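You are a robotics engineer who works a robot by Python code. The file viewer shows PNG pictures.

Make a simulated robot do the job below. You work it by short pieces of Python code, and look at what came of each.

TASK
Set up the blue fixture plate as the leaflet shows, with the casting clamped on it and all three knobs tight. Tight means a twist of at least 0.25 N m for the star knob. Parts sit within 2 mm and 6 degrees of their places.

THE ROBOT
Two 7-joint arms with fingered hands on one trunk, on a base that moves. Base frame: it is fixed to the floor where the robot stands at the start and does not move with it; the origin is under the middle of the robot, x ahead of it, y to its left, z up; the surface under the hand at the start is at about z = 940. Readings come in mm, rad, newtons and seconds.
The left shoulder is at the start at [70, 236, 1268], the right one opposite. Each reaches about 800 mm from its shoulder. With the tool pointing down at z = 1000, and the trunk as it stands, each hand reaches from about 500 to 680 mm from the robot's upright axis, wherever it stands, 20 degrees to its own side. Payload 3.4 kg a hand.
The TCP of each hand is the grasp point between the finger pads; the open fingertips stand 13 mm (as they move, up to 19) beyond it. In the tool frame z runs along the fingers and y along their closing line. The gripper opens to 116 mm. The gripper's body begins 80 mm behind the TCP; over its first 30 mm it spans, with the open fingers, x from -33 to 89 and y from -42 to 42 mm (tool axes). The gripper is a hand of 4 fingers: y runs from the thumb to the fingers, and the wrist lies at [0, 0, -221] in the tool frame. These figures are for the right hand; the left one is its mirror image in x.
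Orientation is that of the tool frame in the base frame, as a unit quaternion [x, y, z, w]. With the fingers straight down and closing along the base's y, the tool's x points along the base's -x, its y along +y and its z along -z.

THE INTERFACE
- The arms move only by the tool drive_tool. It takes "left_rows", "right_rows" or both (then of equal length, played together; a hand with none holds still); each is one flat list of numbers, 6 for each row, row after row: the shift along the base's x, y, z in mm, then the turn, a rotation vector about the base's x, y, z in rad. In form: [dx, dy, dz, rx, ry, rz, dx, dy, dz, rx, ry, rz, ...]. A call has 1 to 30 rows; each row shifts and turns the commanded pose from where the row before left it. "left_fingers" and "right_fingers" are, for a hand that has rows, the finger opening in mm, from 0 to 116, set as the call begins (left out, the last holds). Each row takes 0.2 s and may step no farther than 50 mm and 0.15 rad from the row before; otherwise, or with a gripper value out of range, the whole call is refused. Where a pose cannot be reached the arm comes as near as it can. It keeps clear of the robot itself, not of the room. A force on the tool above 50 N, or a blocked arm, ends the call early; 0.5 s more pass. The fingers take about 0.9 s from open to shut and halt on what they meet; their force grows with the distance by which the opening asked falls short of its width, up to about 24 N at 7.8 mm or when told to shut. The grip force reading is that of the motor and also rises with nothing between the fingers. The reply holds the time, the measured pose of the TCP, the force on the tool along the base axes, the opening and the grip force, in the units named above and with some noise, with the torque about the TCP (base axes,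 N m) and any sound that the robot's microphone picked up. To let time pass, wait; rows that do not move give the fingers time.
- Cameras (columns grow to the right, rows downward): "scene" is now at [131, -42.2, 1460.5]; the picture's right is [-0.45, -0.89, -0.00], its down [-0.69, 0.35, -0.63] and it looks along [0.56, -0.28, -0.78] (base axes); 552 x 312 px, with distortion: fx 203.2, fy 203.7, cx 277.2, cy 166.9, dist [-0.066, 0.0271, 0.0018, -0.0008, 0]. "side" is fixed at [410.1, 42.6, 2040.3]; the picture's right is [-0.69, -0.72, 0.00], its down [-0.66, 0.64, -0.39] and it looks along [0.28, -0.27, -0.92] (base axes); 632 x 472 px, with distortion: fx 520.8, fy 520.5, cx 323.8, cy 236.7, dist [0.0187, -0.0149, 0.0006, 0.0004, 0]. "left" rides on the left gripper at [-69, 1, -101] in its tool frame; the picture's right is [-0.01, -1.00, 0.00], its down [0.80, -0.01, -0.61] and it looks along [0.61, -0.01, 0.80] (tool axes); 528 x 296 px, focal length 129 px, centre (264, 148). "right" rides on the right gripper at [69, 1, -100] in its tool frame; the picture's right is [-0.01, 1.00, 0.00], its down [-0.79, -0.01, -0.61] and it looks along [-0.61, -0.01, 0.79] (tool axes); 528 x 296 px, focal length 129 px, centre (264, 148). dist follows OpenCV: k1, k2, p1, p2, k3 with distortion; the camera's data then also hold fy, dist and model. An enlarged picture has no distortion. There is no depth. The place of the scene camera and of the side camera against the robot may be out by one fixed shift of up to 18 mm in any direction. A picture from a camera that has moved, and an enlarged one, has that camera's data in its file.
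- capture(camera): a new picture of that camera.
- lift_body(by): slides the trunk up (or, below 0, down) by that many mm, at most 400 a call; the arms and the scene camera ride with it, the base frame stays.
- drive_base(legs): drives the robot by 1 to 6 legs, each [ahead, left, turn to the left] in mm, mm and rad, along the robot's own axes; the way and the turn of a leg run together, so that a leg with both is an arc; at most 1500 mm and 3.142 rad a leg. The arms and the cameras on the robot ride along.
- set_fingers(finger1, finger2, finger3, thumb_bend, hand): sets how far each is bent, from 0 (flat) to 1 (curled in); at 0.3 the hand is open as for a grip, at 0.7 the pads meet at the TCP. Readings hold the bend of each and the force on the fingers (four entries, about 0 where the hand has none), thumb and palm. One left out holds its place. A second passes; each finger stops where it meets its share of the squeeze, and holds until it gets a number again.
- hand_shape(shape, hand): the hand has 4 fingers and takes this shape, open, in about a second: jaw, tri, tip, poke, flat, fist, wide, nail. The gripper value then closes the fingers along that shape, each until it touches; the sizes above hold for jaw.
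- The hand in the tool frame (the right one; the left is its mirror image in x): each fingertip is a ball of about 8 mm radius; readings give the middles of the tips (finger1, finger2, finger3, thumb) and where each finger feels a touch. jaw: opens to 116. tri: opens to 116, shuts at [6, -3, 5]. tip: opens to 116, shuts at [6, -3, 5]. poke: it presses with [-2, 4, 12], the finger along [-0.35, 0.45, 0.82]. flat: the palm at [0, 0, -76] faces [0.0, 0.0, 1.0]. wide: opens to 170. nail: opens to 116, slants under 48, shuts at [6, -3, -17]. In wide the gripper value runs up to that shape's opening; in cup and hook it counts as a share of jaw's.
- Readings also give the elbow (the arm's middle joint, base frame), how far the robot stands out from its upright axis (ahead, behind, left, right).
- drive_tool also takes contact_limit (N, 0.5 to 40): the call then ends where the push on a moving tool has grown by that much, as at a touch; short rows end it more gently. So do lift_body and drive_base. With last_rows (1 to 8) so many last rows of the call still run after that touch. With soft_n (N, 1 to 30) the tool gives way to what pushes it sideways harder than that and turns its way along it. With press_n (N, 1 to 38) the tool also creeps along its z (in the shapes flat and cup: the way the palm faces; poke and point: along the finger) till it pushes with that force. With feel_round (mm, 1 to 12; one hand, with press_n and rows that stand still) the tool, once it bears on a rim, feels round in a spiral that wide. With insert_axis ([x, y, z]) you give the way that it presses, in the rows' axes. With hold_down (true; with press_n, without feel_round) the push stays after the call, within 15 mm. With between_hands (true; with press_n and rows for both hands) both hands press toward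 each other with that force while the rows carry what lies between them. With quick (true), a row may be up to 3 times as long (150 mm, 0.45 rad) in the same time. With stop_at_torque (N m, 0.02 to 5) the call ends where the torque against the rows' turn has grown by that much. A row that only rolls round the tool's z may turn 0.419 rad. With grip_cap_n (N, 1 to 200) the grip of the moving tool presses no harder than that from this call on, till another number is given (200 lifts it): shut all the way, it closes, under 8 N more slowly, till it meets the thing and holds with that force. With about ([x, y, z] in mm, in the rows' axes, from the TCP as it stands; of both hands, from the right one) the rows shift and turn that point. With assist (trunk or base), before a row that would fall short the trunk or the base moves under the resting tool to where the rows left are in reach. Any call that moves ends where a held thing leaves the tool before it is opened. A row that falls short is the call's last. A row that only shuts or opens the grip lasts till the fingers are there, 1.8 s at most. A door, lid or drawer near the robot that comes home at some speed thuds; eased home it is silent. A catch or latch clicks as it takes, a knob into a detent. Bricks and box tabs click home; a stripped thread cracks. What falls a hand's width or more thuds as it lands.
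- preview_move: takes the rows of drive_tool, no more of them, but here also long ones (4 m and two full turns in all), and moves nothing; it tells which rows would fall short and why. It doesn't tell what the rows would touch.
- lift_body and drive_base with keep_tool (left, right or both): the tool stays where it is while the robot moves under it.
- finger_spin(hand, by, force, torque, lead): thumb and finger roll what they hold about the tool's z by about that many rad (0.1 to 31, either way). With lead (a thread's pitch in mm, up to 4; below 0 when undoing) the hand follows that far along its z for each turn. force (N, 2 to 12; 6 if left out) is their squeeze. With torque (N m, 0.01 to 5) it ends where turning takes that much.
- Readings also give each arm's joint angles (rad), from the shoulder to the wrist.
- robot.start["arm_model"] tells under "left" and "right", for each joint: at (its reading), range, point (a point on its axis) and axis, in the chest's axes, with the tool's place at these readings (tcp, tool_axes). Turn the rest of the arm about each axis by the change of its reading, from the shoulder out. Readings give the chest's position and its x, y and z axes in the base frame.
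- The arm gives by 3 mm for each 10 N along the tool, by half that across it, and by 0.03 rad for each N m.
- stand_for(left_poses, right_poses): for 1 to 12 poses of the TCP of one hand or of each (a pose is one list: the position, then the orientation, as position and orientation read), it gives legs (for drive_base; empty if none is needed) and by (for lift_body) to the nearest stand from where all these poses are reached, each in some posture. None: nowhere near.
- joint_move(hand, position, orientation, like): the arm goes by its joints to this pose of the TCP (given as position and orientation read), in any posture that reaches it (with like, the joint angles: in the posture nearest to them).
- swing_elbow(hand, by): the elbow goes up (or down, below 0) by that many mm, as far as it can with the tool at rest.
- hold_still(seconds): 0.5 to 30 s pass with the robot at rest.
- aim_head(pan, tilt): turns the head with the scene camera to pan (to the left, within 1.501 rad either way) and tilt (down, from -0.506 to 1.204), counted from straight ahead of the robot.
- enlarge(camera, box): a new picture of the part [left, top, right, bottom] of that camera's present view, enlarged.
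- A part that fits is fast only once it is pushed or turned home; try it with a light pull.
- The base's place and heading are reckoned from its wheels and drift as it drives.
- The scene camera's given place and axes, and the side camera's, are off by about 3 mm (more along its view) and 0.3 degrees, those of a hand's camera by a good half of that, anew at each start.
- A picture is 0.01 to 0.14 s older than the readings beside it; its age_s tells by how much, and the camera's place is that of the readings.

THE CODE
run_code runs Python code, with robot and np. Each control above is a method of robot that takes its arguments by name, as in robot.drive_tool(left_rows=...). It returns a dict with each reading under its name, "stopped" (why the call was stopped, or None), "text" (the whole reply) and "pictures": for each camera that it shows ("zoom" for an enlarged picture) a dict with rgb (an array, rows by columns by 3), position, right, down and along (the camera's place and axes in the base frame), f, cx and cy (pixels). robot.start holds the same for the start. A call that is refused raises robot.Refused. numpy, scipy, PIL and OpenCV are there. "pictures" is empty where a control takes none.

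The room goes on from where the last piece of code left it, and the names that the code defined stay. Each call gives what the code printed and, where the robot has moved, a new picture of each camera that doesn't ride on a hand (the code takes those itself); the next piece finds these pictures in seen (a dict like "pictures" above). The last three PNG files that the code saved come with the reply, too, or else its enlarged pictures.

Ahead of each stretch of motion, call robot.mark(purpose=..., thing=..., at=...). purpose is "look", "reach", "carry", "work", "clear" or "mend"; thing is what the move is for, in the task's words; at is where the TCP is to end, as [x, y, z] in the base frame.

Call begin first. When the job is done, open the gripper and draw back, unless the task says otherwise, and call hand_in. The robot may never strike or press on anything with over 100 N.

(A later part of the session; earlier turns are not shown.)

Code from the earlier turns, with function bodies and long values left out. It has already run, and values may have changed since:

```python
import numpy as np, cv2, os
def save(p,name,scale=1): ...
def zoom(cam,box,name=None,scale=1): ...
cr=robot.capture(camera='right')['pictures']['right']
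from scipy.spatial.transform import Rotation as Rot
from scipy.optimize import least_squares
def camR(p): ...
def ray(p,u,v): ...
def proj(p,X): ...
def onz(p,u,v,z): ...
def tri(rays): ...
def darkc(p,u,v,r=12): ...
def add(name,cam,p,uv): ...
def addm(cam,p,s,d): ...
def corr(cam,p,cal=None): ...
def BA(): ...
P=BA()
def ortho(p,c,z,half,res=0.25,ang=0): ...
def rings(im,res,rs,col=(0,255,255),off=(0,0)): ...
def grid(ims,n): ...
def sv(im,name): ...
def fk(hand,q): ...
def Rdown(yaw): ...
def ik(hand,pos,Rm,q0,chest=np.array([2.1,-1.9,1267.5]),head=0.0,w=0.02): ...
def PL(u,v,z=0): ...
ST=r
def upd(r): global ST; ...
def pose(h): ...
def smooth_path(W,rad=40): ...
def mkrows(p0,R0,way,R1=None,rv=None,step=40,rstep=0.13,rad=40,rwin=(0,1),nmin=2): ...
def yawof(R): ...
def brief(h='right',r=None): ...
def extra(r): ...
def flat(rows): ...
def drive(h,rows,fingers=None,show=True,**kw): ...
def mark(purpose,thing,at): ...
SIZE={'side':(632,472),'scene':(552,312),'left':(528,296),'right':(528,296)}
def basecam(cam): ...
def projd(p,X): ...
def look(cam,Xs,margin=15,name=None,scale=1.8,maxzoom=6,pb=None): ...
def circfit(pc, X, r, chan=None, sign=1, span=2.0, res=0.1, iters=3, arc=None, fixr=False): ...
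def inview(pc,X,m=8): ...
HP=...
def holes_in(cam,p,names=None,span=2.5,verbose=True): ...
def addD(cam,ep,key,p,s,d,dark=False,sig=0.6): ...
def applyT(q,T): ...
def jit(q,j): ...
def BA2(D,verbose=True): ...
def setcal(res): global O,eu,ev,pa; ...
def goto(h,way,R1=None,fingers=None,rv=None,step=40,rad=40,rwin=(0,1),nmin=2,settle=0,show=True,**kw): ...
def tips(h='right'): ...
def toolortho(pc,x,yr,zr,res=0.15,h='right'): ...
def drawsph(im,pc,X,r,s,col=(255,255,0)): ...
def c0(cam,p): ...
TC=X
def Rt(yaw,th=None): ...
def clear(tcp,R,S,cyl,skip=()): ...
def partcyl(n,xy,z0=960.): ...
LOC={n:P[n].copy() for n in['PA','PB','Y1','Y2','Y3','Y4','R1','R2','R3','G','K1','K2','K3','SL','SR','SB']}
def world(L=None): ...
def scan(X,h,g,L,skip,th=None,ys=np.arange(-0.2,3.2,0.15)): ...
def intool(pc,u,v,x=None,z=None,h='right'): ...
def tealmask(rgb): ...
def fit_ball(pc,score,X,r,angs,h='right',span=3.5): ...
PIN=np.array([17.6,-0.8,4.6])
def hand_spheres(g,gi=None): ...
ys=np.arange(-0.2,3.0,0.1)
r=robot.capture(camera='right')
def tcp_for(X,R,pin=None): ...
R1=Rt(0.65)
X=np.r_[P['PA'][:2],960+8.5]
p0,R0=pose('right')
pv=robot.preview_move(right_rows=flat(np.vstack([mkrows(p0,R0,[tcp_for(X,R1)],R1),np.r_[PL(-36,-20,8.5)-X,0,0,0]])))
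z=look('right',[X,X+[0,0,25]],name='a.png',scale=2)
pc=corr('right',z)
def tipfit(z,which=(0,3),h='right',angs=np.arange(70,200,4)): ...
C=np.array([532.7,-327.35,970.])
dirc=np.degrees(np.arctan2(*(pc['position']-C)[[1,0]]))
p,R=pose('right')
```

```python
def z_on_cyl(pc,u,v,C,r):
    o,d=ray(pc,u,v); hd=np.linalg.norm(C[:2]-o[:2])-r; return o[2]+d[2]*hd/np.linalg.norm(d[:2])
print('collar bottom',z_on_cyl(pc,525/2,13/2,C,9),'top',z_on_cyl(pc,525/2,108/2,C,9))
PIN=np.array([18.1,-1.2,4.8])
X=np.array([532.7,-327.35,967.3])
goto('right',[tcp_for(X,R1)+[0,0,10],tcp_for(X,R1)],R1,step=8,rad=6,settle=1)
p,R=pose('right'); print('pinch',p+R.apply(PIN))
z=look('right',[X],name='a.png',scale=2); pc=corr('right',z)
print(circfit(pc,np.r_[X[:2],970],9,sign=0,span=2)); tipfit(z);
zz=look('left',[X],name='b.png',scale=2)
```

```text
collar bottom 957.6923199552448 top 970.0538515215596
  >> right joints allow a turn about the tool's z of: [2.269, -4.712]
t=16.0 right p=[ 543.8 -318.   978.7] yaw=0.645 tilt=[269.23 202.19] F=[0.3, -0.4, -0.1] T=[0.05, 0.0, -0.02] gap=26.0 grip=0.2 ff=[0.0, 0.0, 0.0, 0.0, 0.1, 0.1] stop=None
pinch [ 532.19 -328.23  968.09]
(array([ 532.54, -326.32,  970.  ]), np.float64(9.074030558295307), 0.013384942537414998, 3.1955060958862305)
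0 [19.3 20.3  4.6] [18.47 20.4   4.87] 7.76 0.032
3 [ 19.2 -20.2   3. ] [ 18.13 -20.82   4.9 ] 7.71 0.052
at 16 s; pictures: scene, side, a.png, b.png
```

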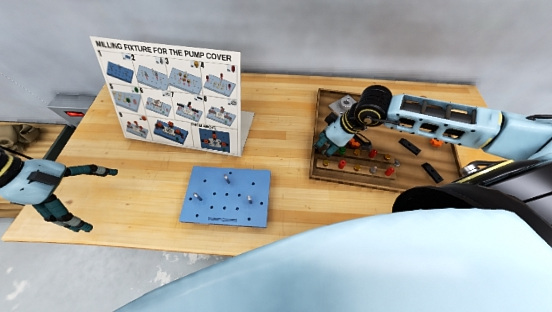

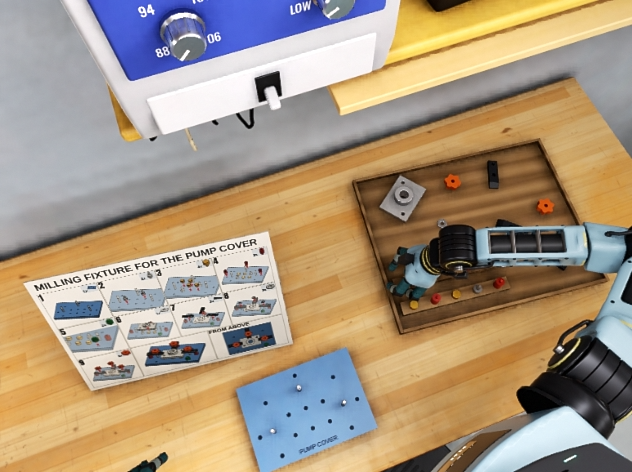

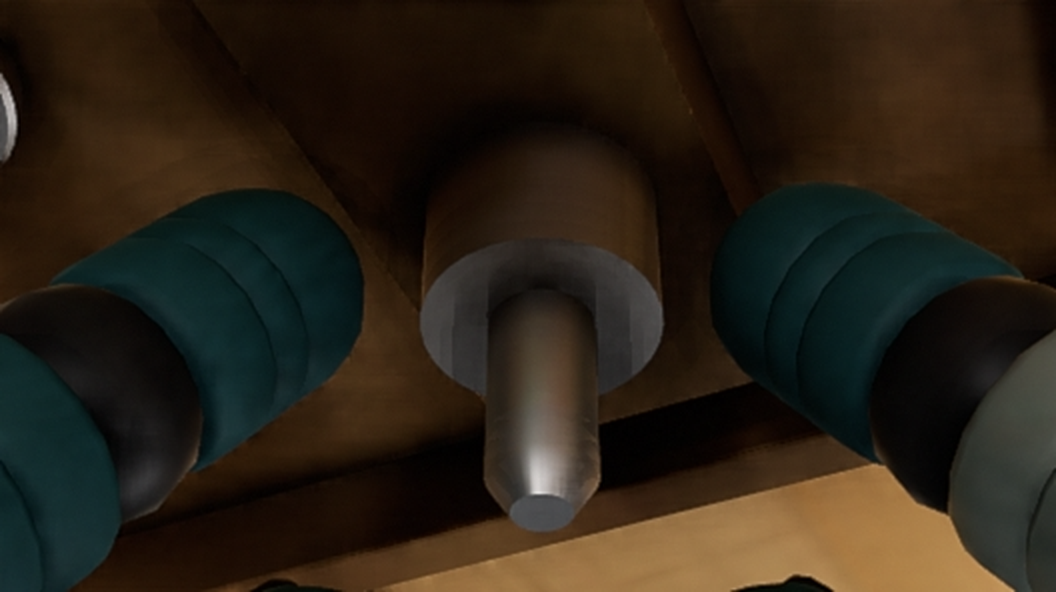

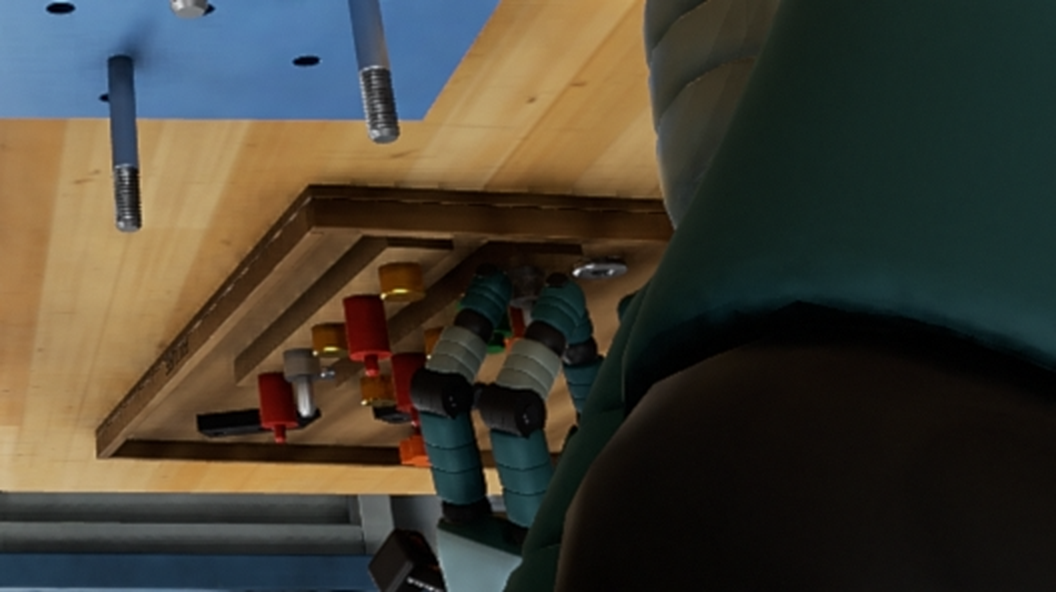

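```python
ps_=[basecam('right') for i in range(8)]
print(np.array([p['position'] for p in ps_])); 
Rs=Rot.from_matrix(np.array([camR(p) for p in ps_])); print((Rs*Rs.mean().inv()).as_rotvec()*1e3)
print(z['position'])
for nm,(pp,st) in {'start':(cr,robot.start),'now':(ps_[0],ST)}.items():
    R=Rot.from_quat(st['right_orientation']); print(nm,R.inv().apply(pp['position']-np.array(st['right_position'])),(R.inv()*Rot.from_matrix(camR(pp))).as_matrix().T.round(4).tolist())
pp=robot.start['pictures']; print(pp.keys()); print(ST['pictures'].keys())
print(ST['right_position'],ST['right_orientation'])
```

```text
[[ 464.8 -376.4 1049.4]
 [ 464.8 -376.4 1049.4]
 [ 464.8 -376.4 1049.4]
 [ 464.8 -376.4 1049.4]
 [ 464.8 -376.4 1049.4]
 [ 464.8 -376.4 1049.4]
 [ 464.8 -376.4 1049.4]
 [ 464.8 -376.4 1049.4]]
[[-0. -0.  0.]
 [-0. -0.  0.]
 [-0. -0.  0.]
 [-0. -0.  0.]
 [-0. -0.  0.]
 [-0. -0.  0.]
 [-0. -0.  0.]
 [-0. -0.  0.]]
[ 464.8 -376.4 1049.4]
start [ 67.5   2.  -98.9] [[-0.0072, 1.0, 0.0008], [-0.7951, -0.0052, -0.6064], [-0.6064, -0.005, 0.7951]]
now [ 68.7    0.79 -99.65] [[-0.0063, 1.0, 0.001], [-0.7946, -0.0044, -0.6071], [-0.6071, -0.0047, 0.7946]]
dict_keys(['scene', 'right', 'left', 'side'])
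dict_keys([])
[543.8, -318.0, 978.7] [-0.312, 0.934, 0.054, 0.162]
at 16 s; pictures: none, as the robot has not moved
```

```python
MT=np.array([69,1,-100.]); MR=Rot.from_matrix(np.array([[-0.0063,1.0,0.001],[-0.7946,-0.0044,-0.6071],[-0.6071,-0.0047,0.7946]]).T)
def toolpose(z):
    R=Rot.from_matrix(camR(z))*MR.inv(); return np.array(z['position'])-R.apply(MT),R
def toolcam(z):
    q=dict(z); M=MR.as_matrix(); q['position']=MT.copy(); q['right'],q['down'],q['along']=M[:,0],M[:,1],M[:,2]
    return corr('right',q)
def tipfit(z,which=(0,3),angs=np.arange(70,200,4),verbose=True):
    pc=corr('right',z); g=np.asarray(z['rgb']).astype(float); score=cv2.GaussianBlur(g[...,0]-0.5*(g[...,1]+g[...,2]),(0,0),0.8)
    p,R=toolpose(z); out=[]
    for i in which:
        tt=np.array(ST['right_fingertips'][i]); t0=np.array([18.3 if tt[0]>0 else -19.3,tt[1],4.6])
        X,rr,e,E=fit_ball(pc,score,p+R.apply(t0),7.7,angs if tt[1]>0 else 180-angs,span=2.5)
        out.append(R.inv().apply(X-p))
        if verbose: print('tip',i,tt,out[-1],round(rr,2),round(e,3))
    return out
tipfit(z); print(toolpose(z)[0]+toolpose(z)[1].apply([18.4,0,4.6]))
mark('carry','locating pin',tcp_for(PL(-36,-20,9),R1))
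drive('right',np.zeros((1,6)),fingers=11)
print(ST['right_fingertips'])
za=look('right',[X],name='a.png',scale=2)
drive('right',[[0,0,2,0,0,0],[0,0,4,0,0,0],[0,0,7,0,0,0],[0,0,9,0,0,0],[0,0,6,0,0,0]])
print(ST['right_fingertips'])
p,R=pose('right'); Xp=p+R.apply(PIN)
zb=look('right',[Xp+[0,0,15],Xp-[0,0,25]],name='b.png',scale=2)
zc=look('left',[Xp],name='c.png',scale=2)
```

```text
tip 0 [19.3 20.3  4.6] [18.68 20.57  4.74] 7.71 0.041
tip 3 [ 19.2 -20.2   3. ] [ 18.45 -20.58   4.6 ] 7.66 0.031
[ 531.64 -327.41  967.94]
  >> right joints allow a turn about the tool's z of: [2.269, -4.712]
t=17.3 right p=[ 543.7 -317.8  978.9] yaw=0.645 tilt=[269.23 202.19] F=[0.2, 0.3, 1.5] T=[0.04, 0.02, 0.01] gap=14.7 grip=11.0 ff=[10.3, 0.0, 0.0, 0.0, 9.1, 0.0] stop=None
[[19.5, 13.6, 3.8], [-18.5, 6.1, 0.8], [-19.9, -6.7, 0.9], [17.8, -15.2, 4.2]]
  >> right joints allow a turn about the tool's z of: [2.269, -4.712]
t=18.9 right p=[ 544.9 -319.  1005.7] yaw=0.645 tilt=[271.01 202.75] F=[0.1, -0.3, -0.6] T=[0.0, -0.02, -0.02] gap=14.7 grip=11.2 ff=[8.7, 0.0, 0.0, 0.1, 8.4, 0.0] stop=None
[[19.5, 13.6, 3.8], [-18.5, 6.1, 0.8], [-19.9, -6.7, 0.9], [17.8, -15.2, 4.2]]
at 19 s; pictures: scene, side, a.png, b.png, c.png
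```

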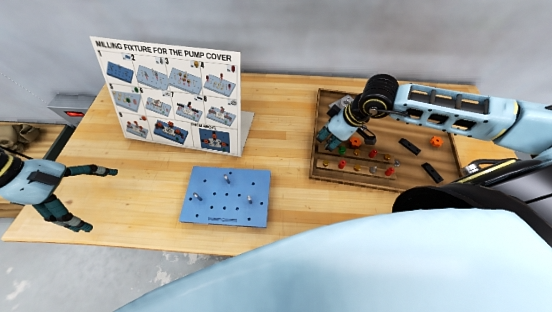

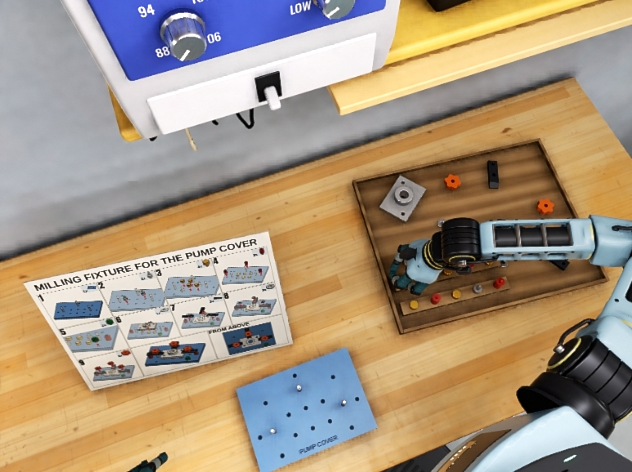

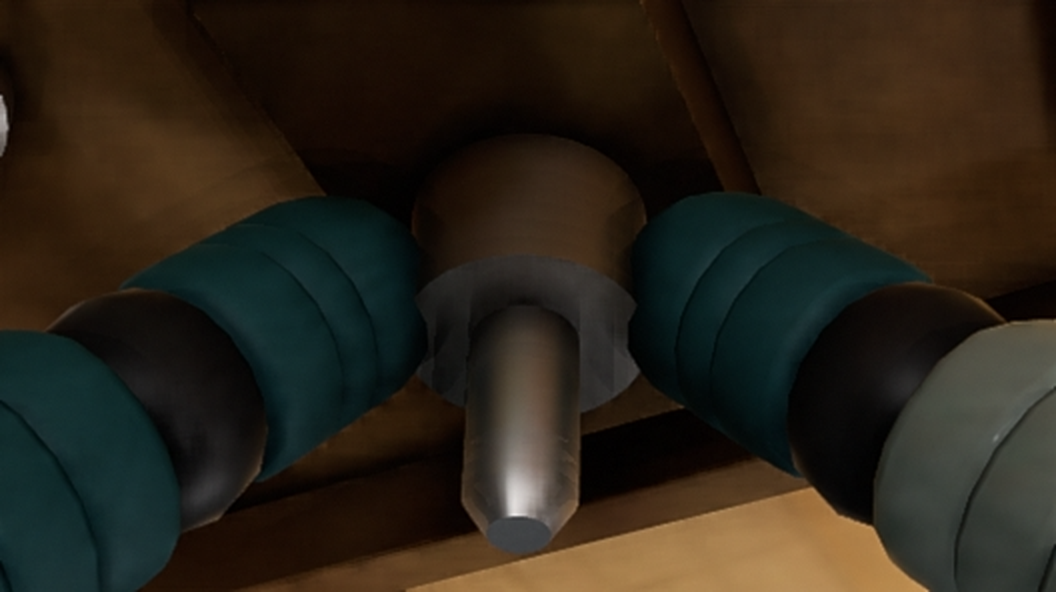

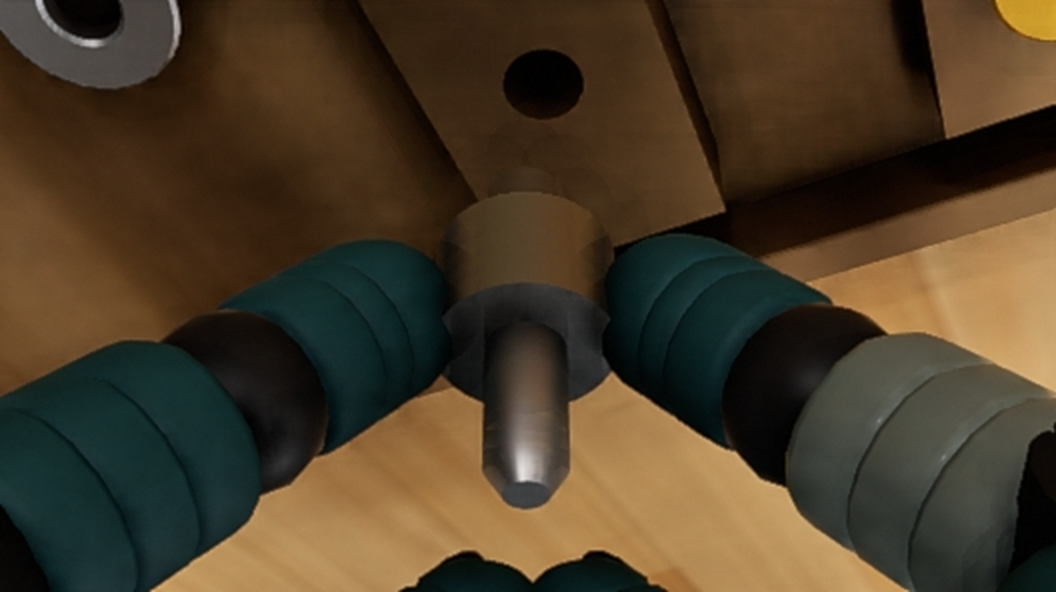

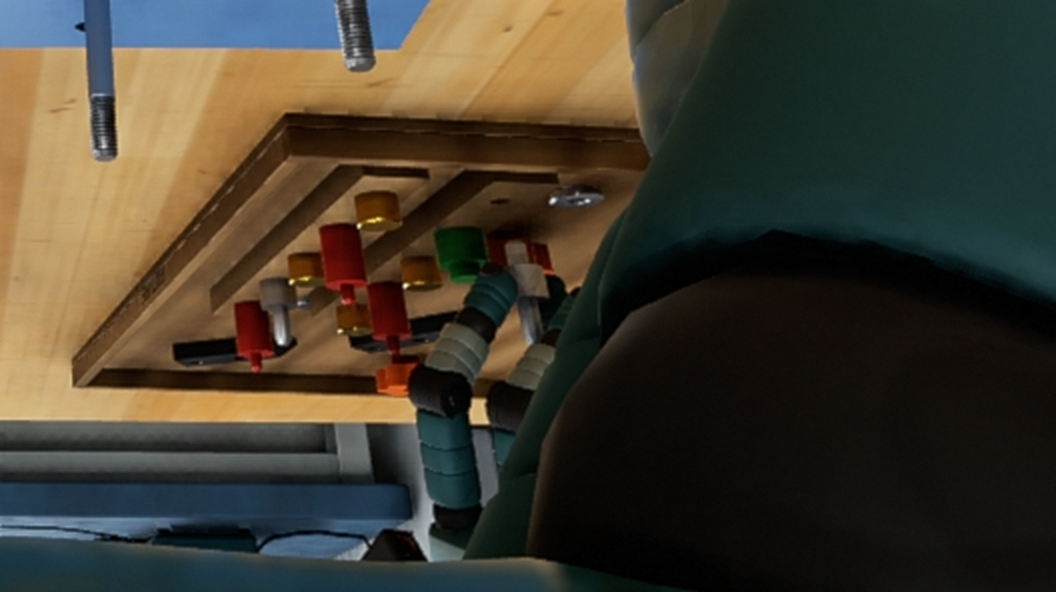

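```python
PIN=np.array([18.5,-0.3,4.4])
H=PL(*HP['f0']); p,R=pose('right'); X0=p+R.apply(PIN)
goto('right',[tcp_for(np.r_[X0[:2],1045],R1),tcp_for(np.r_[H[:2],1045],R1),tcp_for(H+[0,0,29],R1)],R1,rad=28,settle=1)
print(ST['right_fingertips'])
def views(H,tag=''):
    za=look('right',[H+[0,0,40],H-[0,0,2]],margin=10,name='a.png',scale=2)
    zb=look('left',[H+[0,0,20]],name='b.png',scale=2)
    zc=look('scene',[H+[0,0,20]],name='c.png',scale=2)
    return za,zb,zc
za,zb,zc=views(H)
```

```text
>> right joints allow a turn about the tool's z of: [0.698, -6.109]
t=22.5 right p=[479.5  69.1 999.2] yaw=0.653 tilt=[270.53 208.07] F=[-0.9, -2.3, 0.5] T=[0.05, -0.06, -0.03] gap=15.1 grip=12.8 ff=[8.4, 0.0, 0.1, 0.0, 8.4, 0.1] stop=None
[[19.5, 13.6, 3.8], [-18.5, 6.1, 0.8], [-19.9, -6.7, 0.9], [17.8, -15.2, 4.2]]
at 23 s; pictures: scene, side, a.png, b.png, c.png
```

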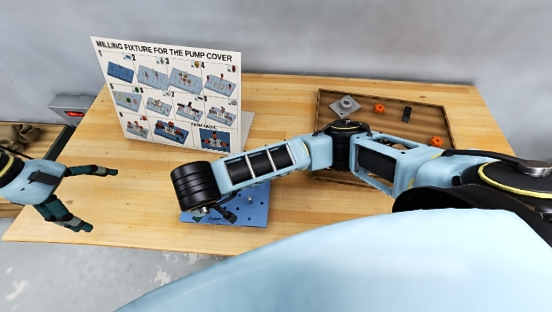

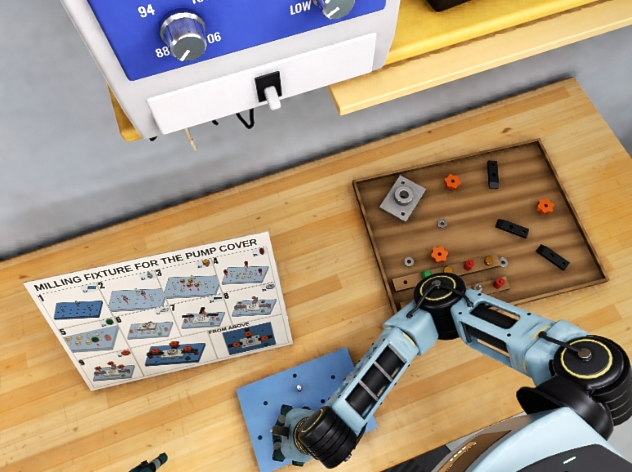

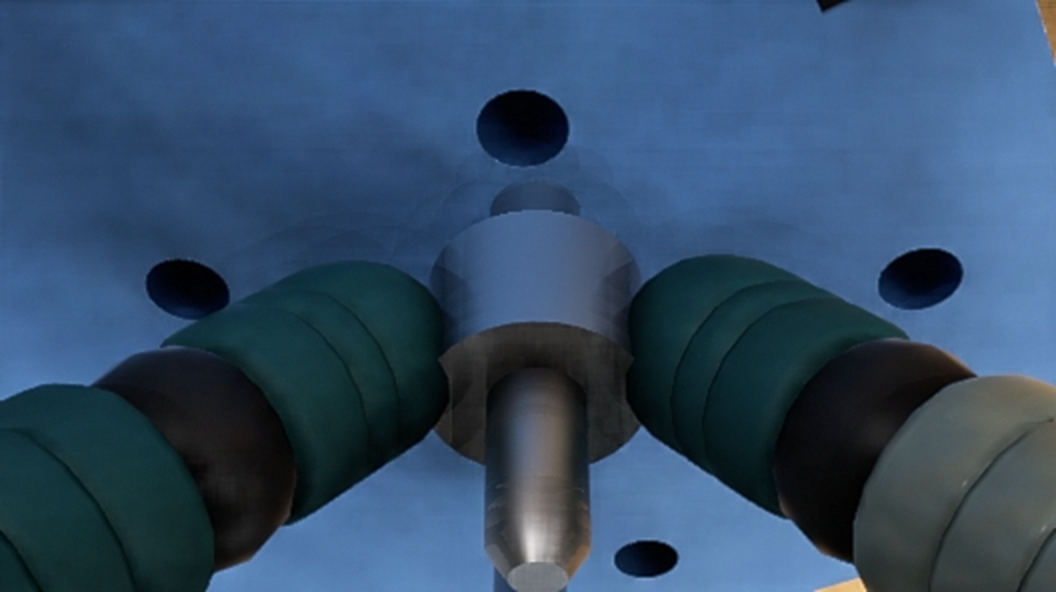

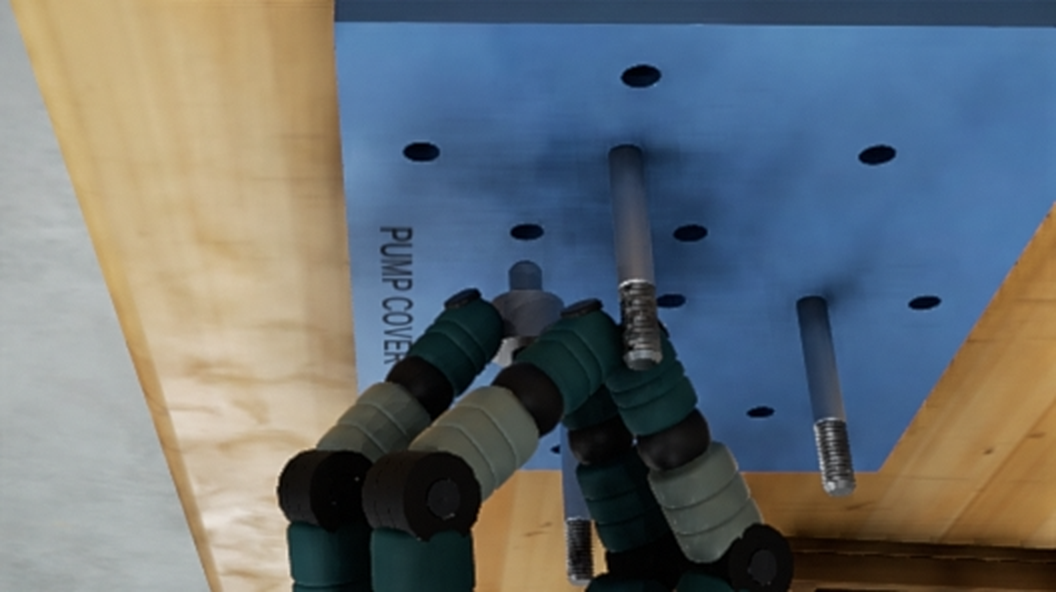

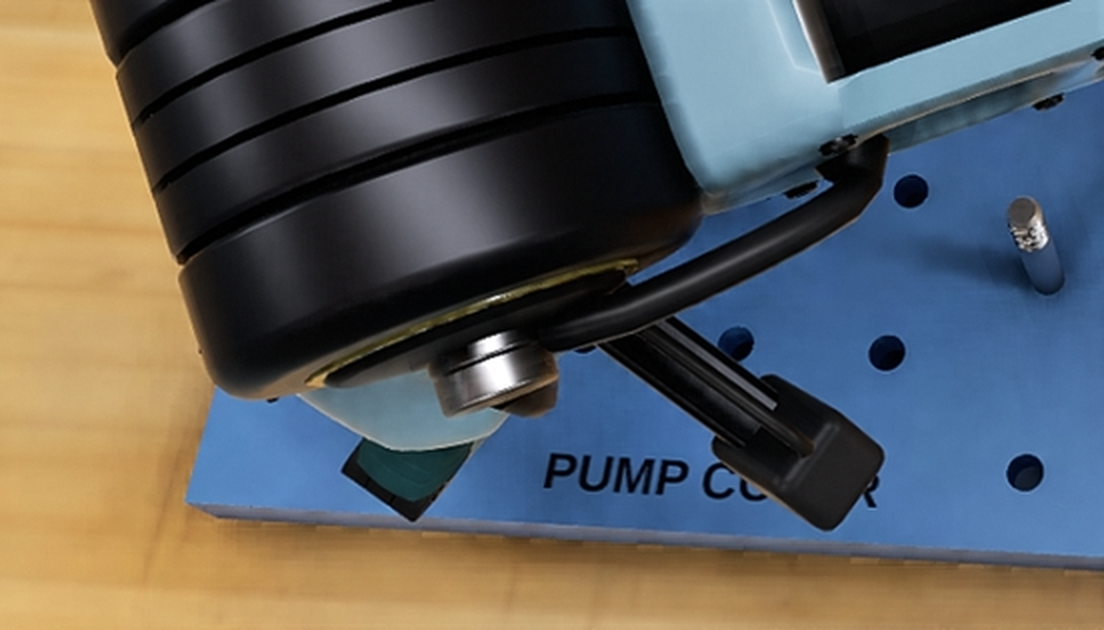

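```python
FILLED=set()
def hole_obs(pc,names=None,search=6):
    out={}
    for n in names or HP:
        if n in FILLED: continue
        X=PL(*HP[n])
        if not inview(pc,X,14): continue
        im=ortho(pc,X,X[2],search+7,0.25).astype(np.float32); g=im[...,2]
        yy,xx=np.mgrid[-26:27,-26:27]*0.25; rr=np.hypot(xx,yy); T=np.where(rr<4.15,0,1).astype(np.float32)
        m=cv2.matchTemplate(g,T,cv2.TM_CCOEFF_NORMED); k=np.unravel_index(m.argmax(),m.shape)
        if m.max()<0.8: continue
        c=(np.array(m.shape)-1)/2; X2=X+np.array([-(k[0]-c[0])*.25,-(k[1]-c[1])*.25,0])
        Y,r_,e,st=circfit(pc,X2,4.2,chan=[0,0.3,0.7],span=0.9)
        if abs(r_-4.17)<0.25 and e<0.15: out[n]=proj(pc,Y)
    return out
def setpose(q,pos,R):
    q=dict(q); M=R.as_matrix(); q['position']=np.array(pos); q['right'],q['down'],q['along']=M[:,0],M[:,1],M[:,2]; return q
def register(cam,extra_pts=None,verbose=True,sp=1.5,sr=4):
    pb=basecam(cam); pcb=corr(cam,pb); items=[]; got=set()
    W,Hh=SIZE[cam]
    for n in HP:
        if n in FILLED or n in got: continue
        X=PL(*HP[n]); u,v=projd(pcb,X)
        if not(6<u<W-6 and 6<v<Hh-6) or (X-pcb['position'])@pcb['along']<20: continue
        if cam=='right' and v>222: continue
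        z=look(cam,[X],margin=14,pb=pb); pc=corr(cam,z)
        for m,uv in hole_obs(pc).items():
            if m not in got: got.add(m); items.append((pc,PL(*HP[m]),uv,m))
    p0=pcb['position']; R0=Rot.from_matrix(camR(pcb))
    def f(x):
        R=Rot.from_rotvec(x[3:]*1e-3)*R0
        return np.concatenate([(proj(setpose(pc,p0+x[:3],R),X)-uv)/0.25 for pc,X,uv,m in items]+[x[:3]/sp,x[3:]/sr])
    s=least_squares(f,np.zeros(6),loss='soft_l1',f_scale=1.5)
    if verbose: print(cam,'reg',[m for *_,m in items],s.x,'rms px %.2f'%(0.25*np.sqrt(np.mean(s.fun[:-6]**2)) if items else 0))
    pos=p0+s.x[:3]; R=Rot.from_rotvec(s.x[3:]*1e-3)*R0
    return lambda z:setpose(z,pos,R)
PROF={'P':[(3.3,-10),(4,-9.3),(4,0),(9,0),(9,12),(4,12),(4,24.5),(2.2,29.2)]}
def axframe(ax):
    ax=ax/np.linalg.norm(ax); a=np.cross([0,1,0],ax); a/=np.linalg.norm(a); return a,np.cross(ax,a),ax
def rev_points(prof,o,ax,cpos,circles=None):
    a,b,ax=axframe(ax); pts=[];tan=[];loc=[]
    hs=sorted(set(h for r,h in prof))
    for i,(r,h) in enumerate(prof):
        if circles is not None and i not in circles: continue
        for t in np.linspace(0,2*np.pi,max(20,int(r*6)),endpoint=False): loc.append((r*np.cos(t),r*np.sin(t),h,-np.sin(t),np.cos(t),0))
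    for (r1,h1),(r2,h2) in zip(prof[:-1],prof[1:]):
        if abs(r1-r2)<1e-6 and abs(h2-h1)>2:
            for h in np.arange(min(h1,h2)+.7,max(h1,h2)-.5,0.8):
                d=cpos-(o+ax*h); t0=np.arctan2(d@b,d@a); dt=np.arccos(r1/np.hypot(d@a,d@b))
                for t in(t0+dt,t0-dt): loc.append((r1*np.cos(t),r1*np.sin(t),h,0,0,1))
    loc=np.array(loc); M=np.stack([a,b,ax],1); X=o+loc[:,:3]@M.T
    # self occlusion
    d=cpos-X; d/=np.linalg.norm(d,axis=1)[:,None]; vis=np.ones(len(X),bool)
    for s in np.arange(0.6,40,0.5):
        Q=(X+d*s-o)@M; rr=np.hypot(Q[:,0],Q[:,1])
        for (r1,h1),(r2,h2) in zip(prof[:-1],prof[1:]):
            if h2>h1: vis&=~((Q[:,2]>h1+.02)&(Q[:,2]<h2-.02)&(rr<r1+(r2-r1)*(Q[:,2]-h1)/(h2-h1)-0.08))
    return loc[vis]
def occluded(X,cpos,SP,m=0.8):
    d=X-cpos; L=np.linalg.norm(d,axis=1); d=d/L[:,None]; v=SP[:,:3]-cpos; t=d@v.T
    dist=np.sqrt(np.maximum((v**2).sum(1)[None]-t*t,0)); return ((dist<SP[:,3][None]+m)&(t<L[:,None]+3)).any(1)
def occl_spheres(tp,Rr,g,gi=0):
    S=hand_spheres(g,gi)[:-2].copy(); S[:,:3]+=[0.9,0.6,0]; S[:,:3]=tp+Rr.apply(S[:,:3])
    st=[np.r_[P[n][:2],z,4.3] for n in('SL','SR','SB') for z in np.arange(962,1011,3)]
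    return np.vstack([S,st])
def fit_rev(pcs,prof,o,ax,SP,circles=None,spans=(2.0,1.0,0.5,0.35),prior=None,draw=None,weights=None):
    o=np.array(o,float); ax=np.array(ax,float); o0=o.copy(); ax0=ax.copy()
    ims=[cv2.GaussianBlur(np.asarray(pc['rgb']).astype(np.float32),(0,0),0.7) for pc in pcs]
    for span in spans:
        data=[]
        a,b,ax=axframe(ax); M=np.stack([a,b,ax],1)
        for k,(pc,im) in enumerate(zip(pcs,ims)):
            loc=rev_points(prof,o,ax,pc['position'],circles); X=o+loc[:,:3]@M.T
            ok=~occluded(X,pc['position'],SP); loc=loc[ok];X=X[ok]
            if not len(X): data.append(None); continue
            uv=proj(pc,X); tn=proj(pc,X+0.2*loc[:,3:]@M.T)-uv; tn/=np.linalg.norm(tn,axis=1)[:,None]; nn=np.stack([-tn[:,1],tn[:,0]],1)
            sc=pc['f']/((o-pc['position'])@pc['along']); sp=max(span*sc,1.6); ss=np.arange(-sp,sp+.01,0.125)
            Q=uv[:,None]+nn[:,None]*ss[None,:,None]-0.5
            samp=lambda Q:cv2.remap(im,Q[...,0].astype(np.float32),Q[...,1].astype(np.float32),cv2.INTER_CUBIC)
            gr=np.linalg.norm(sum(samp(Q+nn[:,None]*.6+tn[:,None]*t_)-samp(Q-nn[:,None]*.6+tn[:,None]*t_) for t_ in(-1,0,1))/3,axis=2)
            j=(gr*np.exp(-0.25*(ss/sp)**2)).argmax(1); st=gr[np.arange(len(j)),j]; Hh,W=im.shape[:2]
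            ok=(st>2.5)&(j>0)&(j<len(ss)-1)&(uv[:,0]>3)&(uv[:,0]<W-3)&(uv[:,1]>3)&(uv[:,1]<Hh-3)
            data.append((pc,loc[ok],(uv+nn*ss[j][:,None])[ok],nn[ok],np.sqrt(np.clip(st[ok]/15,0.1,1))))
        def f(x):
            a,b,ax_=axframe(np.array([x[3],x[4],1.])); M=np.stack([a,b,ax_],1); r=[]
            for d in data:
                if d is None: continue
                pc,loc,e,nn,w=d; r.append(((proj(pc,x[:3]+loc[:,:3]@M.T)-e)*nn).sum(1)*w/0.5)
            r.append((x[:3]-o0)/(prior or (3,0.1))[0]); r.append((x[3:]-ax0[:2]/ax0[2])/(prior or (3,0.1))[1])
            return np.concatenate(r)
        s=least_squares(f,np.r_[o,ax[:2]/ax[2]],loss='cauchy',f_scale=1.0 if span<1.5 else 4,x_scale=[1,1,1,.05,.05]); o=s.x[:3]; ax=np.r_[s.x[3:],1.]
    a,b,ax=axframe(ax); M=np.stack([a,b,ax],1)
    if draw:
        out=[]
        for pc in pcs:
            c=proj(pc,o+ax*np.mean([prof[0][1],prof[-1][1]])*0.6); sc=pc['f']/((o-pc['position'])@pc['along']); S_=520/(50*sc)
            A=np.array([[S_,0,260-(c[0]-.5)*S_],[0,S_,260-(c[1]-.5)*S_]]); im=cv2.warpAffine(np.asarray(pc['rgb']).astype(np.uint8),A,(520,520),flags=cv2.INTER_CUBIC)
            im=(255*(im/255.)**0.7).astype(np.uint8)
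            loc=rev_points(prof,o,ax,pc['position'],circles); X=o+loc[:,:3]@M.T; X=X[~occluded(X,pc['position'],SP)]
            for uv in (proj(pc,X)-c)*S_+260 if len(X) else []: cv2.circle(im,(int(round(uv[0])),int(round(uv[1]))),1,(255,255,0),-1)
            out.append(im)
        sv(grid(out,len(out)),draw)
    return o,ax,float(np.median(np.abs(s.fun))*0.5),[0 if d is None else len(d[1]) for d in data]
fr=register('right'); fl=register('left')
tp,Rr=toolpose(za); SP=occl_spheres(tp,Rr,14.5)
o0=tp+Rr.apply(PIN)-[0,0,9.5]
za2=look('right',[o0+[0,0,30],o0-[0,0,14]],margin=7)
pr,plf=fr(za2),fl(zb)
o,ax,e,nn=fit_rev([pr,plf],PROF['P'],o0,[0,0,1],SP,circles=[3,4,7],draw='a.png'); print(o-H,ax,e,nn)
o,ax,e,nn=fit_rev([pr],PROF['P'],o0,[0,0,1],SP,circles=[3,4,7]); print(o-H,ax,e,nn)
```

```text
right reg ['HB', 'BR', 'b0', 'f0', 'b1', 'b2', 'f1', 'f2', 'HL', 'FL'] [-1.03  0.05  0.67 -0.15  0.33 -0.64] rms px 0.07
left reg ['HB', 'BL', 'b0', 'f0', 'HL', 'BR', 'FL'] [ 0.51  1.27 -2.2  -0.88  0.33 -1.35] rms px 0.05
[-0.43  1.2  20.73] [-0.01  0.01  1.  ] 0.2793172480958453 [111, 28]
[-0.14  1.4  20.32] [-0.    0.01  1.  ] 0.13985555805705072 [109]
at 23 s; pictures: a.png
```

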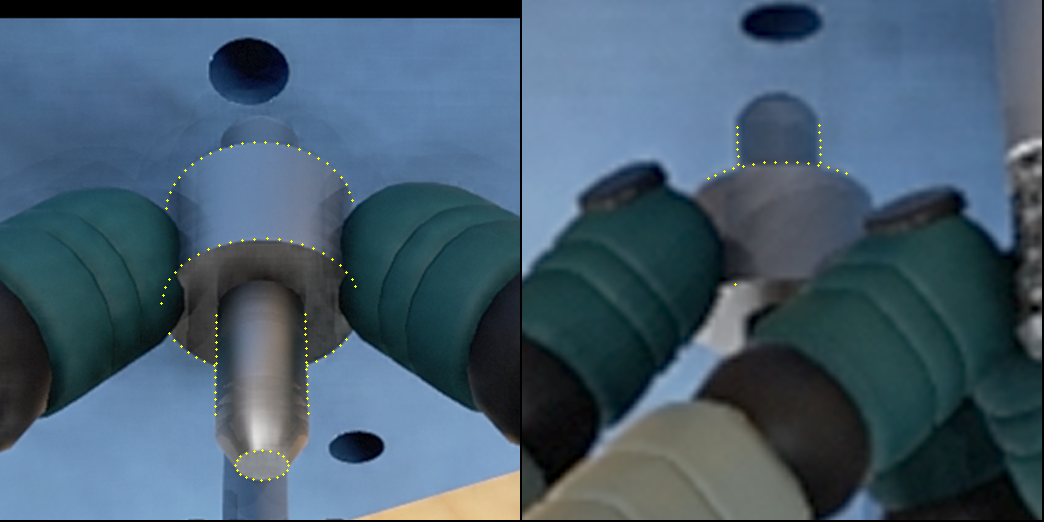

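```python
o,ax,e,nn=fit_rev([pr,plf],PROF['P'],o0,[0,0,1],SP,circles=[3,4,7])
def crop(pc,X,mm,px=520,pts=None,gamma=0.7):
    c=proj(pc,X); sc=pc['f']/((X-pc['position'])@pc['along']); S_=px/(mm*sc)
    A=np.array([[S_,0,px/2-(c[0]-.5)*S_-.5],[0,S_,px/2-(c[1]-.5)*S_-.5]]); im=cv2.warpAffine(np.asarray(pc['rgb']).astype(np.uint8),A,(px,px),flags=cv2.INTER_CUBIC)
    im=(255*(im/255.)**gamma).astype(np.uint8)
    if pts is not None:
        for uv in (proj(pc,np.array(pts))-c)*S_+px/2-.5: cv2.circle(im,(int(round(uv[0])),int(round(uv[1]))),1,(255,255,0),-1)
    return im
def circ(o,ax,r,h,n=24):
    a,b,ax=axframe(np.array(ax,float)); return [o+ax*h+r*(a*np.cos(t)+b*np.sin(t)) for t in np.linspace(0,2*np.pi,n,endpoint=False)]
pts=circ(o,ax,4,-9)+circ(o,ax,3,-10)+circ(o,ax,9,0,36)
sv(grid([crop(pr,o-[0,0,8],22),crop(plf,o-[0,0,8],22),crop(pr,o-[0,0,8],22,pts=pts),crop(plf,o-[0,0,8],22,pts=pts)],2),'a.png')
```

```text
at 23 s; pictures: a.png
```

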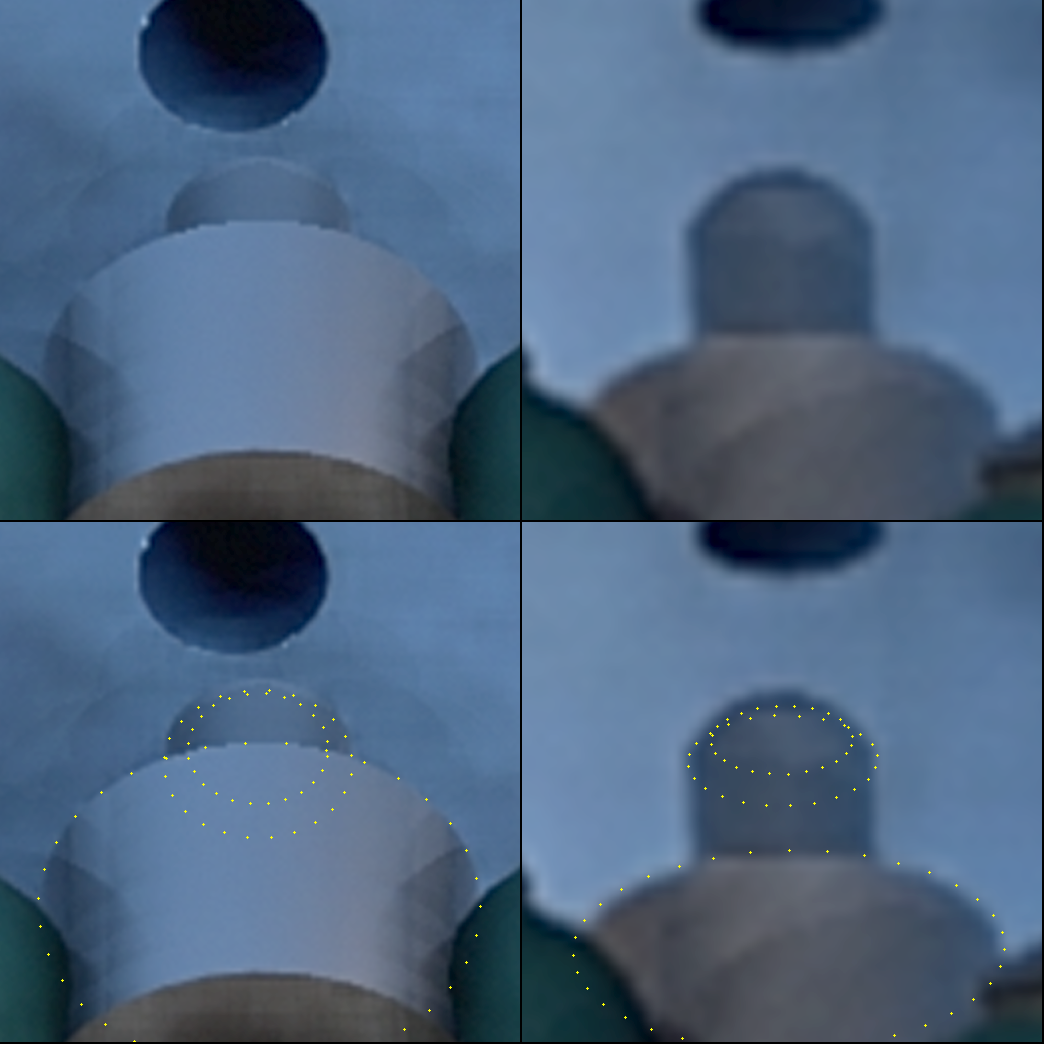

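```python
PROF['P']=[(2.5,-11),(4,-9),(4,0),(9,0),(9,12),(4,12),(4,24.5),(2.2,29.2)]
def insert_rows(dxy,dz,first=6,st=4):
    rows=[[dxy[0]*.6,dxy[1]*.6,-first*.4,0,0,0],[dxy[0]*.4,dxy[1]*.4,-first*.6,0,0,0]]; rem=dz-first
    n=int(np.ceil((rem-3)/st)); rows+=[[0,0,-(rem-3)/n,0,0,0]]*n+[[0,0,-1.5,0,0,0]]*2
    return np.array(rows)
pbefore=pose('right')[0]
r=drive('right',insert_rows([0.3,-1.3],20.5+1.5),contact_limit=5)
print(pose('right')[0]-pbefore, ST['right_fingertips'])
def measure(H,kind,o0=None,g=14.5,circles=None,draw='a.png',useleft=True):
    fr=register('right'); fl=register('left'); z0=basecam('right')
    tp,Rr=toolpose(z0); SP=occl_spheres(tp,Rr,g)
    if o0 is None: o0=tp+Rr.apply(PIN)-[0,0,GH[kind]]
    prof=PROF[kind]
    za=look('right',[o0+[0,0,prof[-1][1]],o0-[0,0,14]],margin=7); zb=look('left',[o0+[0,0,5]])
    pcs=[fr(za)]+([fl(zb)] if useleft else [])
    o,ax,e,nn=fit_rev(pcs,prof,o0,[0,0,1],SP,circles=circles or CIRC[kind],draw=draw)
    print('part-hole',o-H,'axis deg',np.degrees(ax[:2]),'tip',(o-11*ax-H),'e %.2f'%e,nn)
    return o,ax
GH={'P':9.3}; CIRC={'P':[3,4,7]}
o,ax=measure(H,'P')
```

```text
>> right joints allow a turn about the tool's z of: [0.698, -6.283]
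  >> stopped in row 8 (right hand): the force on the tool changed by as much as was asked; the commanded pose now lies on the row's line, as far along as the tool got
t=24.8 right p=[480.2  66.9 979.9] yaw=0.653 tilt=[269.87 209.91] F=[-2.3, -2.2, 2.1] T=[0.03, 0.0, -0.01] gap=14.7 grip=10.6 ff=[10.4, 0.1, 0.1, 0.0, 9.6, 0.1] stop=stopped in row 8 (right hand): the force on the tool changed by as much as was asked; the commanded pose now lies on the row's line, as far along as the tool got
[  0.7  -2.2 -19.3] [[19.5, 13.6, 3.8], [-19.2, 3.9, -0.1], [-19.2, -5.4, 0.8], [18.5, -13.7, 3.5]]
right reg ['HB', 'BR', 'BL', 'b1', 'b2', 'f1', 'f2'] [-0.64 -0.24  0.07  1.79  1.25  1.11] rms px 0.07
left reg ['HB', 'BR', 'BL', 'b0', 'HL', 'FL'] [ 0.65  1.14 -2.3  -0.71  0.5  -1.46] rms px 0.06
part-hole [0.09 0.45 1.19] axis deg [-0.31  0.64] tip [ 0.15  0.33 -9.81] e 0.20 [107, 21]
at 25 s; pictures: scene, side, a.png
```

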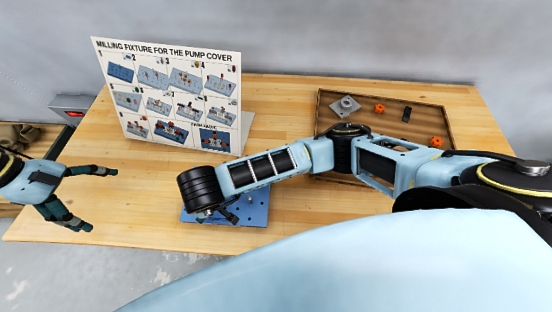

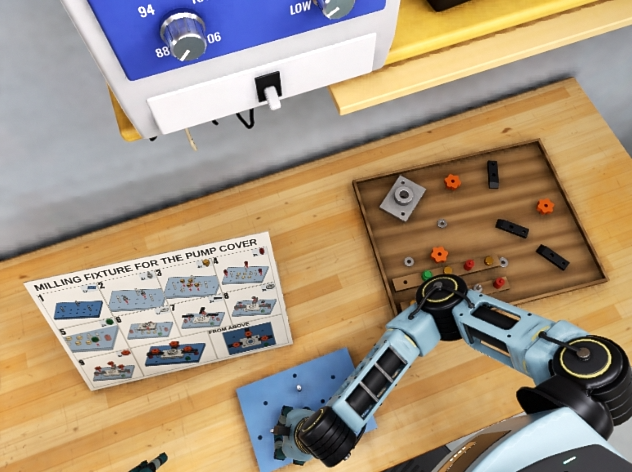

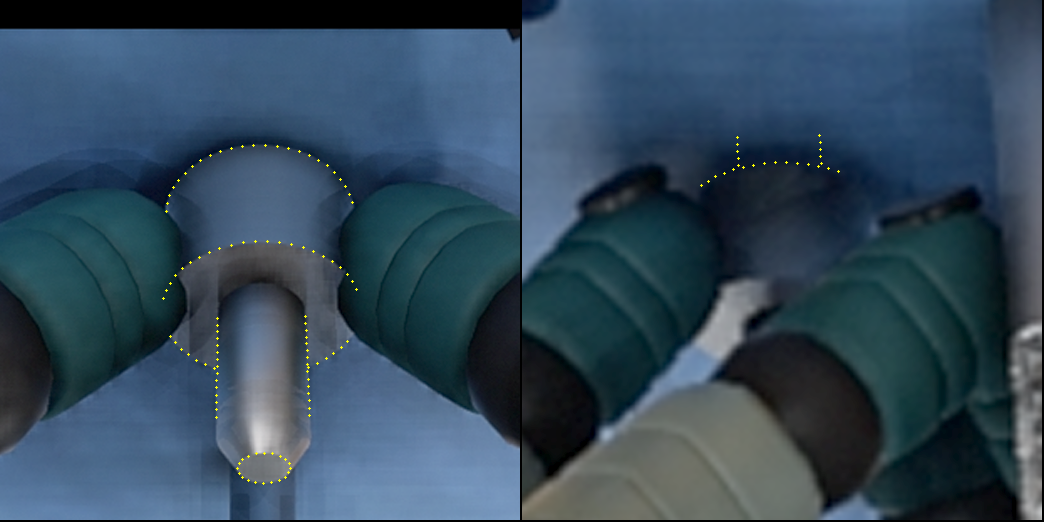

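```python
mark('work','locating pin',pose('right')[0]-[0,0,1.5])
r=drive('right',[[-0.3,-0.4,-0.8,0,0,0],[0,0,-0.8,0,0,0],[0,0,-0.8,0,0,0],[0,0,0,0,0,0],[0,0,0,0,0,0]],contact_limit=9)
print(r['text'])
FILLED.add('f0')
o,ax=measure(H,'P')
```

```text
>> right joints allow a turn about the tool's z of: [0.698, -6.109]
t=26.3 right p=[480.4  66.9 979.7] yaw=0.651 tilt=[268.37 209.15] F=[-4.2, -2.7, 5.7] T=[-0.04, 0.04, 0.0] gap=13.5 grip=7.4 ff=[10.3, 2.5, 3.7, 0.1, 9.8, 0.0] stop=None
t: 26.3
left_position: [540.2, 288.6, 1075.3]
left_orientation: [-0.541, 0.828, -0.082, -0.124]
left_wrist_force: [0.1, -0.2, -0.1]
left_mean force: [0.06, -0.03, 0.23]
left_wrist_torque: [0.05, -0.02, 0.02]
left_finger_gap: 115.8
left_finger_force: 0.1
left_shape: jaw
left_bend: [0.3, 0.3, 0.3, 0.3]
left_finger forces: [0.0, 0.0, 0.0, 0.1, 0.0, 0.1]
left_fingertips: [[-18.9, 65.1, 5.1], [18.7, 65.8, 5.1], [18.7, -66.1, 5.4], [-18.8, -66.3, 5.3]]
left_joint angles: [1.375, 1.44, -1.489, 1.911, -1.335, 1.459, 0.03]
left_elbow: [286.7, 461.2, 1319.1]
right_position: [480.4, 66.9, 979.7]
right_orientation: [-0.315, 0.933, 0.057, 0.163]
right_wrist_force: [-4.2, -2.7, 5.7]
right_mean force: [-3.76, -2.8, 6.04]
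right_wrist_torque: [-0.04, 0.04, 0.0]
right_finger_gap: 13.5
right_finger_force: 7.4
right_shape: tip
right_bend: [0.66, 0.72, 0.72, 0.65]
right_finger forces: [10.3, 2.5, 3.7, 0.1, 9.8, 0.0]
right_fingertips: [[19.5, 13.6, 3.8], [-18.9, 5.0, 2.1], [-19.2, -5.4, 0.8], [17.9, -14.9, 4.4]]
right_touch: [[19.6, 9.3, 6.6], [-20.9, 1.0, 3.3], [-21.9, -2.1, 2.8], [19.0, -11.7, 5.9]]
right_joint angles: [0.841, 0.108, -1.482, 1.878, -2.566, 1.574, 2.552]
right_elbow: [424.1, -281.6, 1149.3]
right joints allow a turn about the tool's z of: [0.698, -6.109]
trunk travel left (down, up): [-836.0, 104.0]
robot x, y, heading: [150.6, -45.5, -0.008]
stands out: [469.0, 263.0, 567.0, 300.0]
chest position: [151.0, -43.2, 1328.4]
chest axes: [[1.0, -0.0012, -0.0008], [0.0012, 1.0, -0.0008], [0.0008, 0.0008, 1.0]]
head pan, tilt: [-0.349, 1.1]
right reg ['HB', 'BR', 'BL', 'b1', 'b2', 'f1', 'f2'] [-0.45 -0.44 -0.64  0.33 -0.44 -0.12] rms px 0.04
left reg ['HB', 'BR', 'BL', 'b0', 'HL', 'FL'] [ 0.58  1.15 -2.15 -0.47  0.23 -1.52] rms px 0.05
part-hole [0.22 0.5  0.71] axis deg [0.69 0.29] tip [  0.08   0.44 -10.28] e 0.18 [109, 11]
at 26 s; pictures: scene, side, a.png
```

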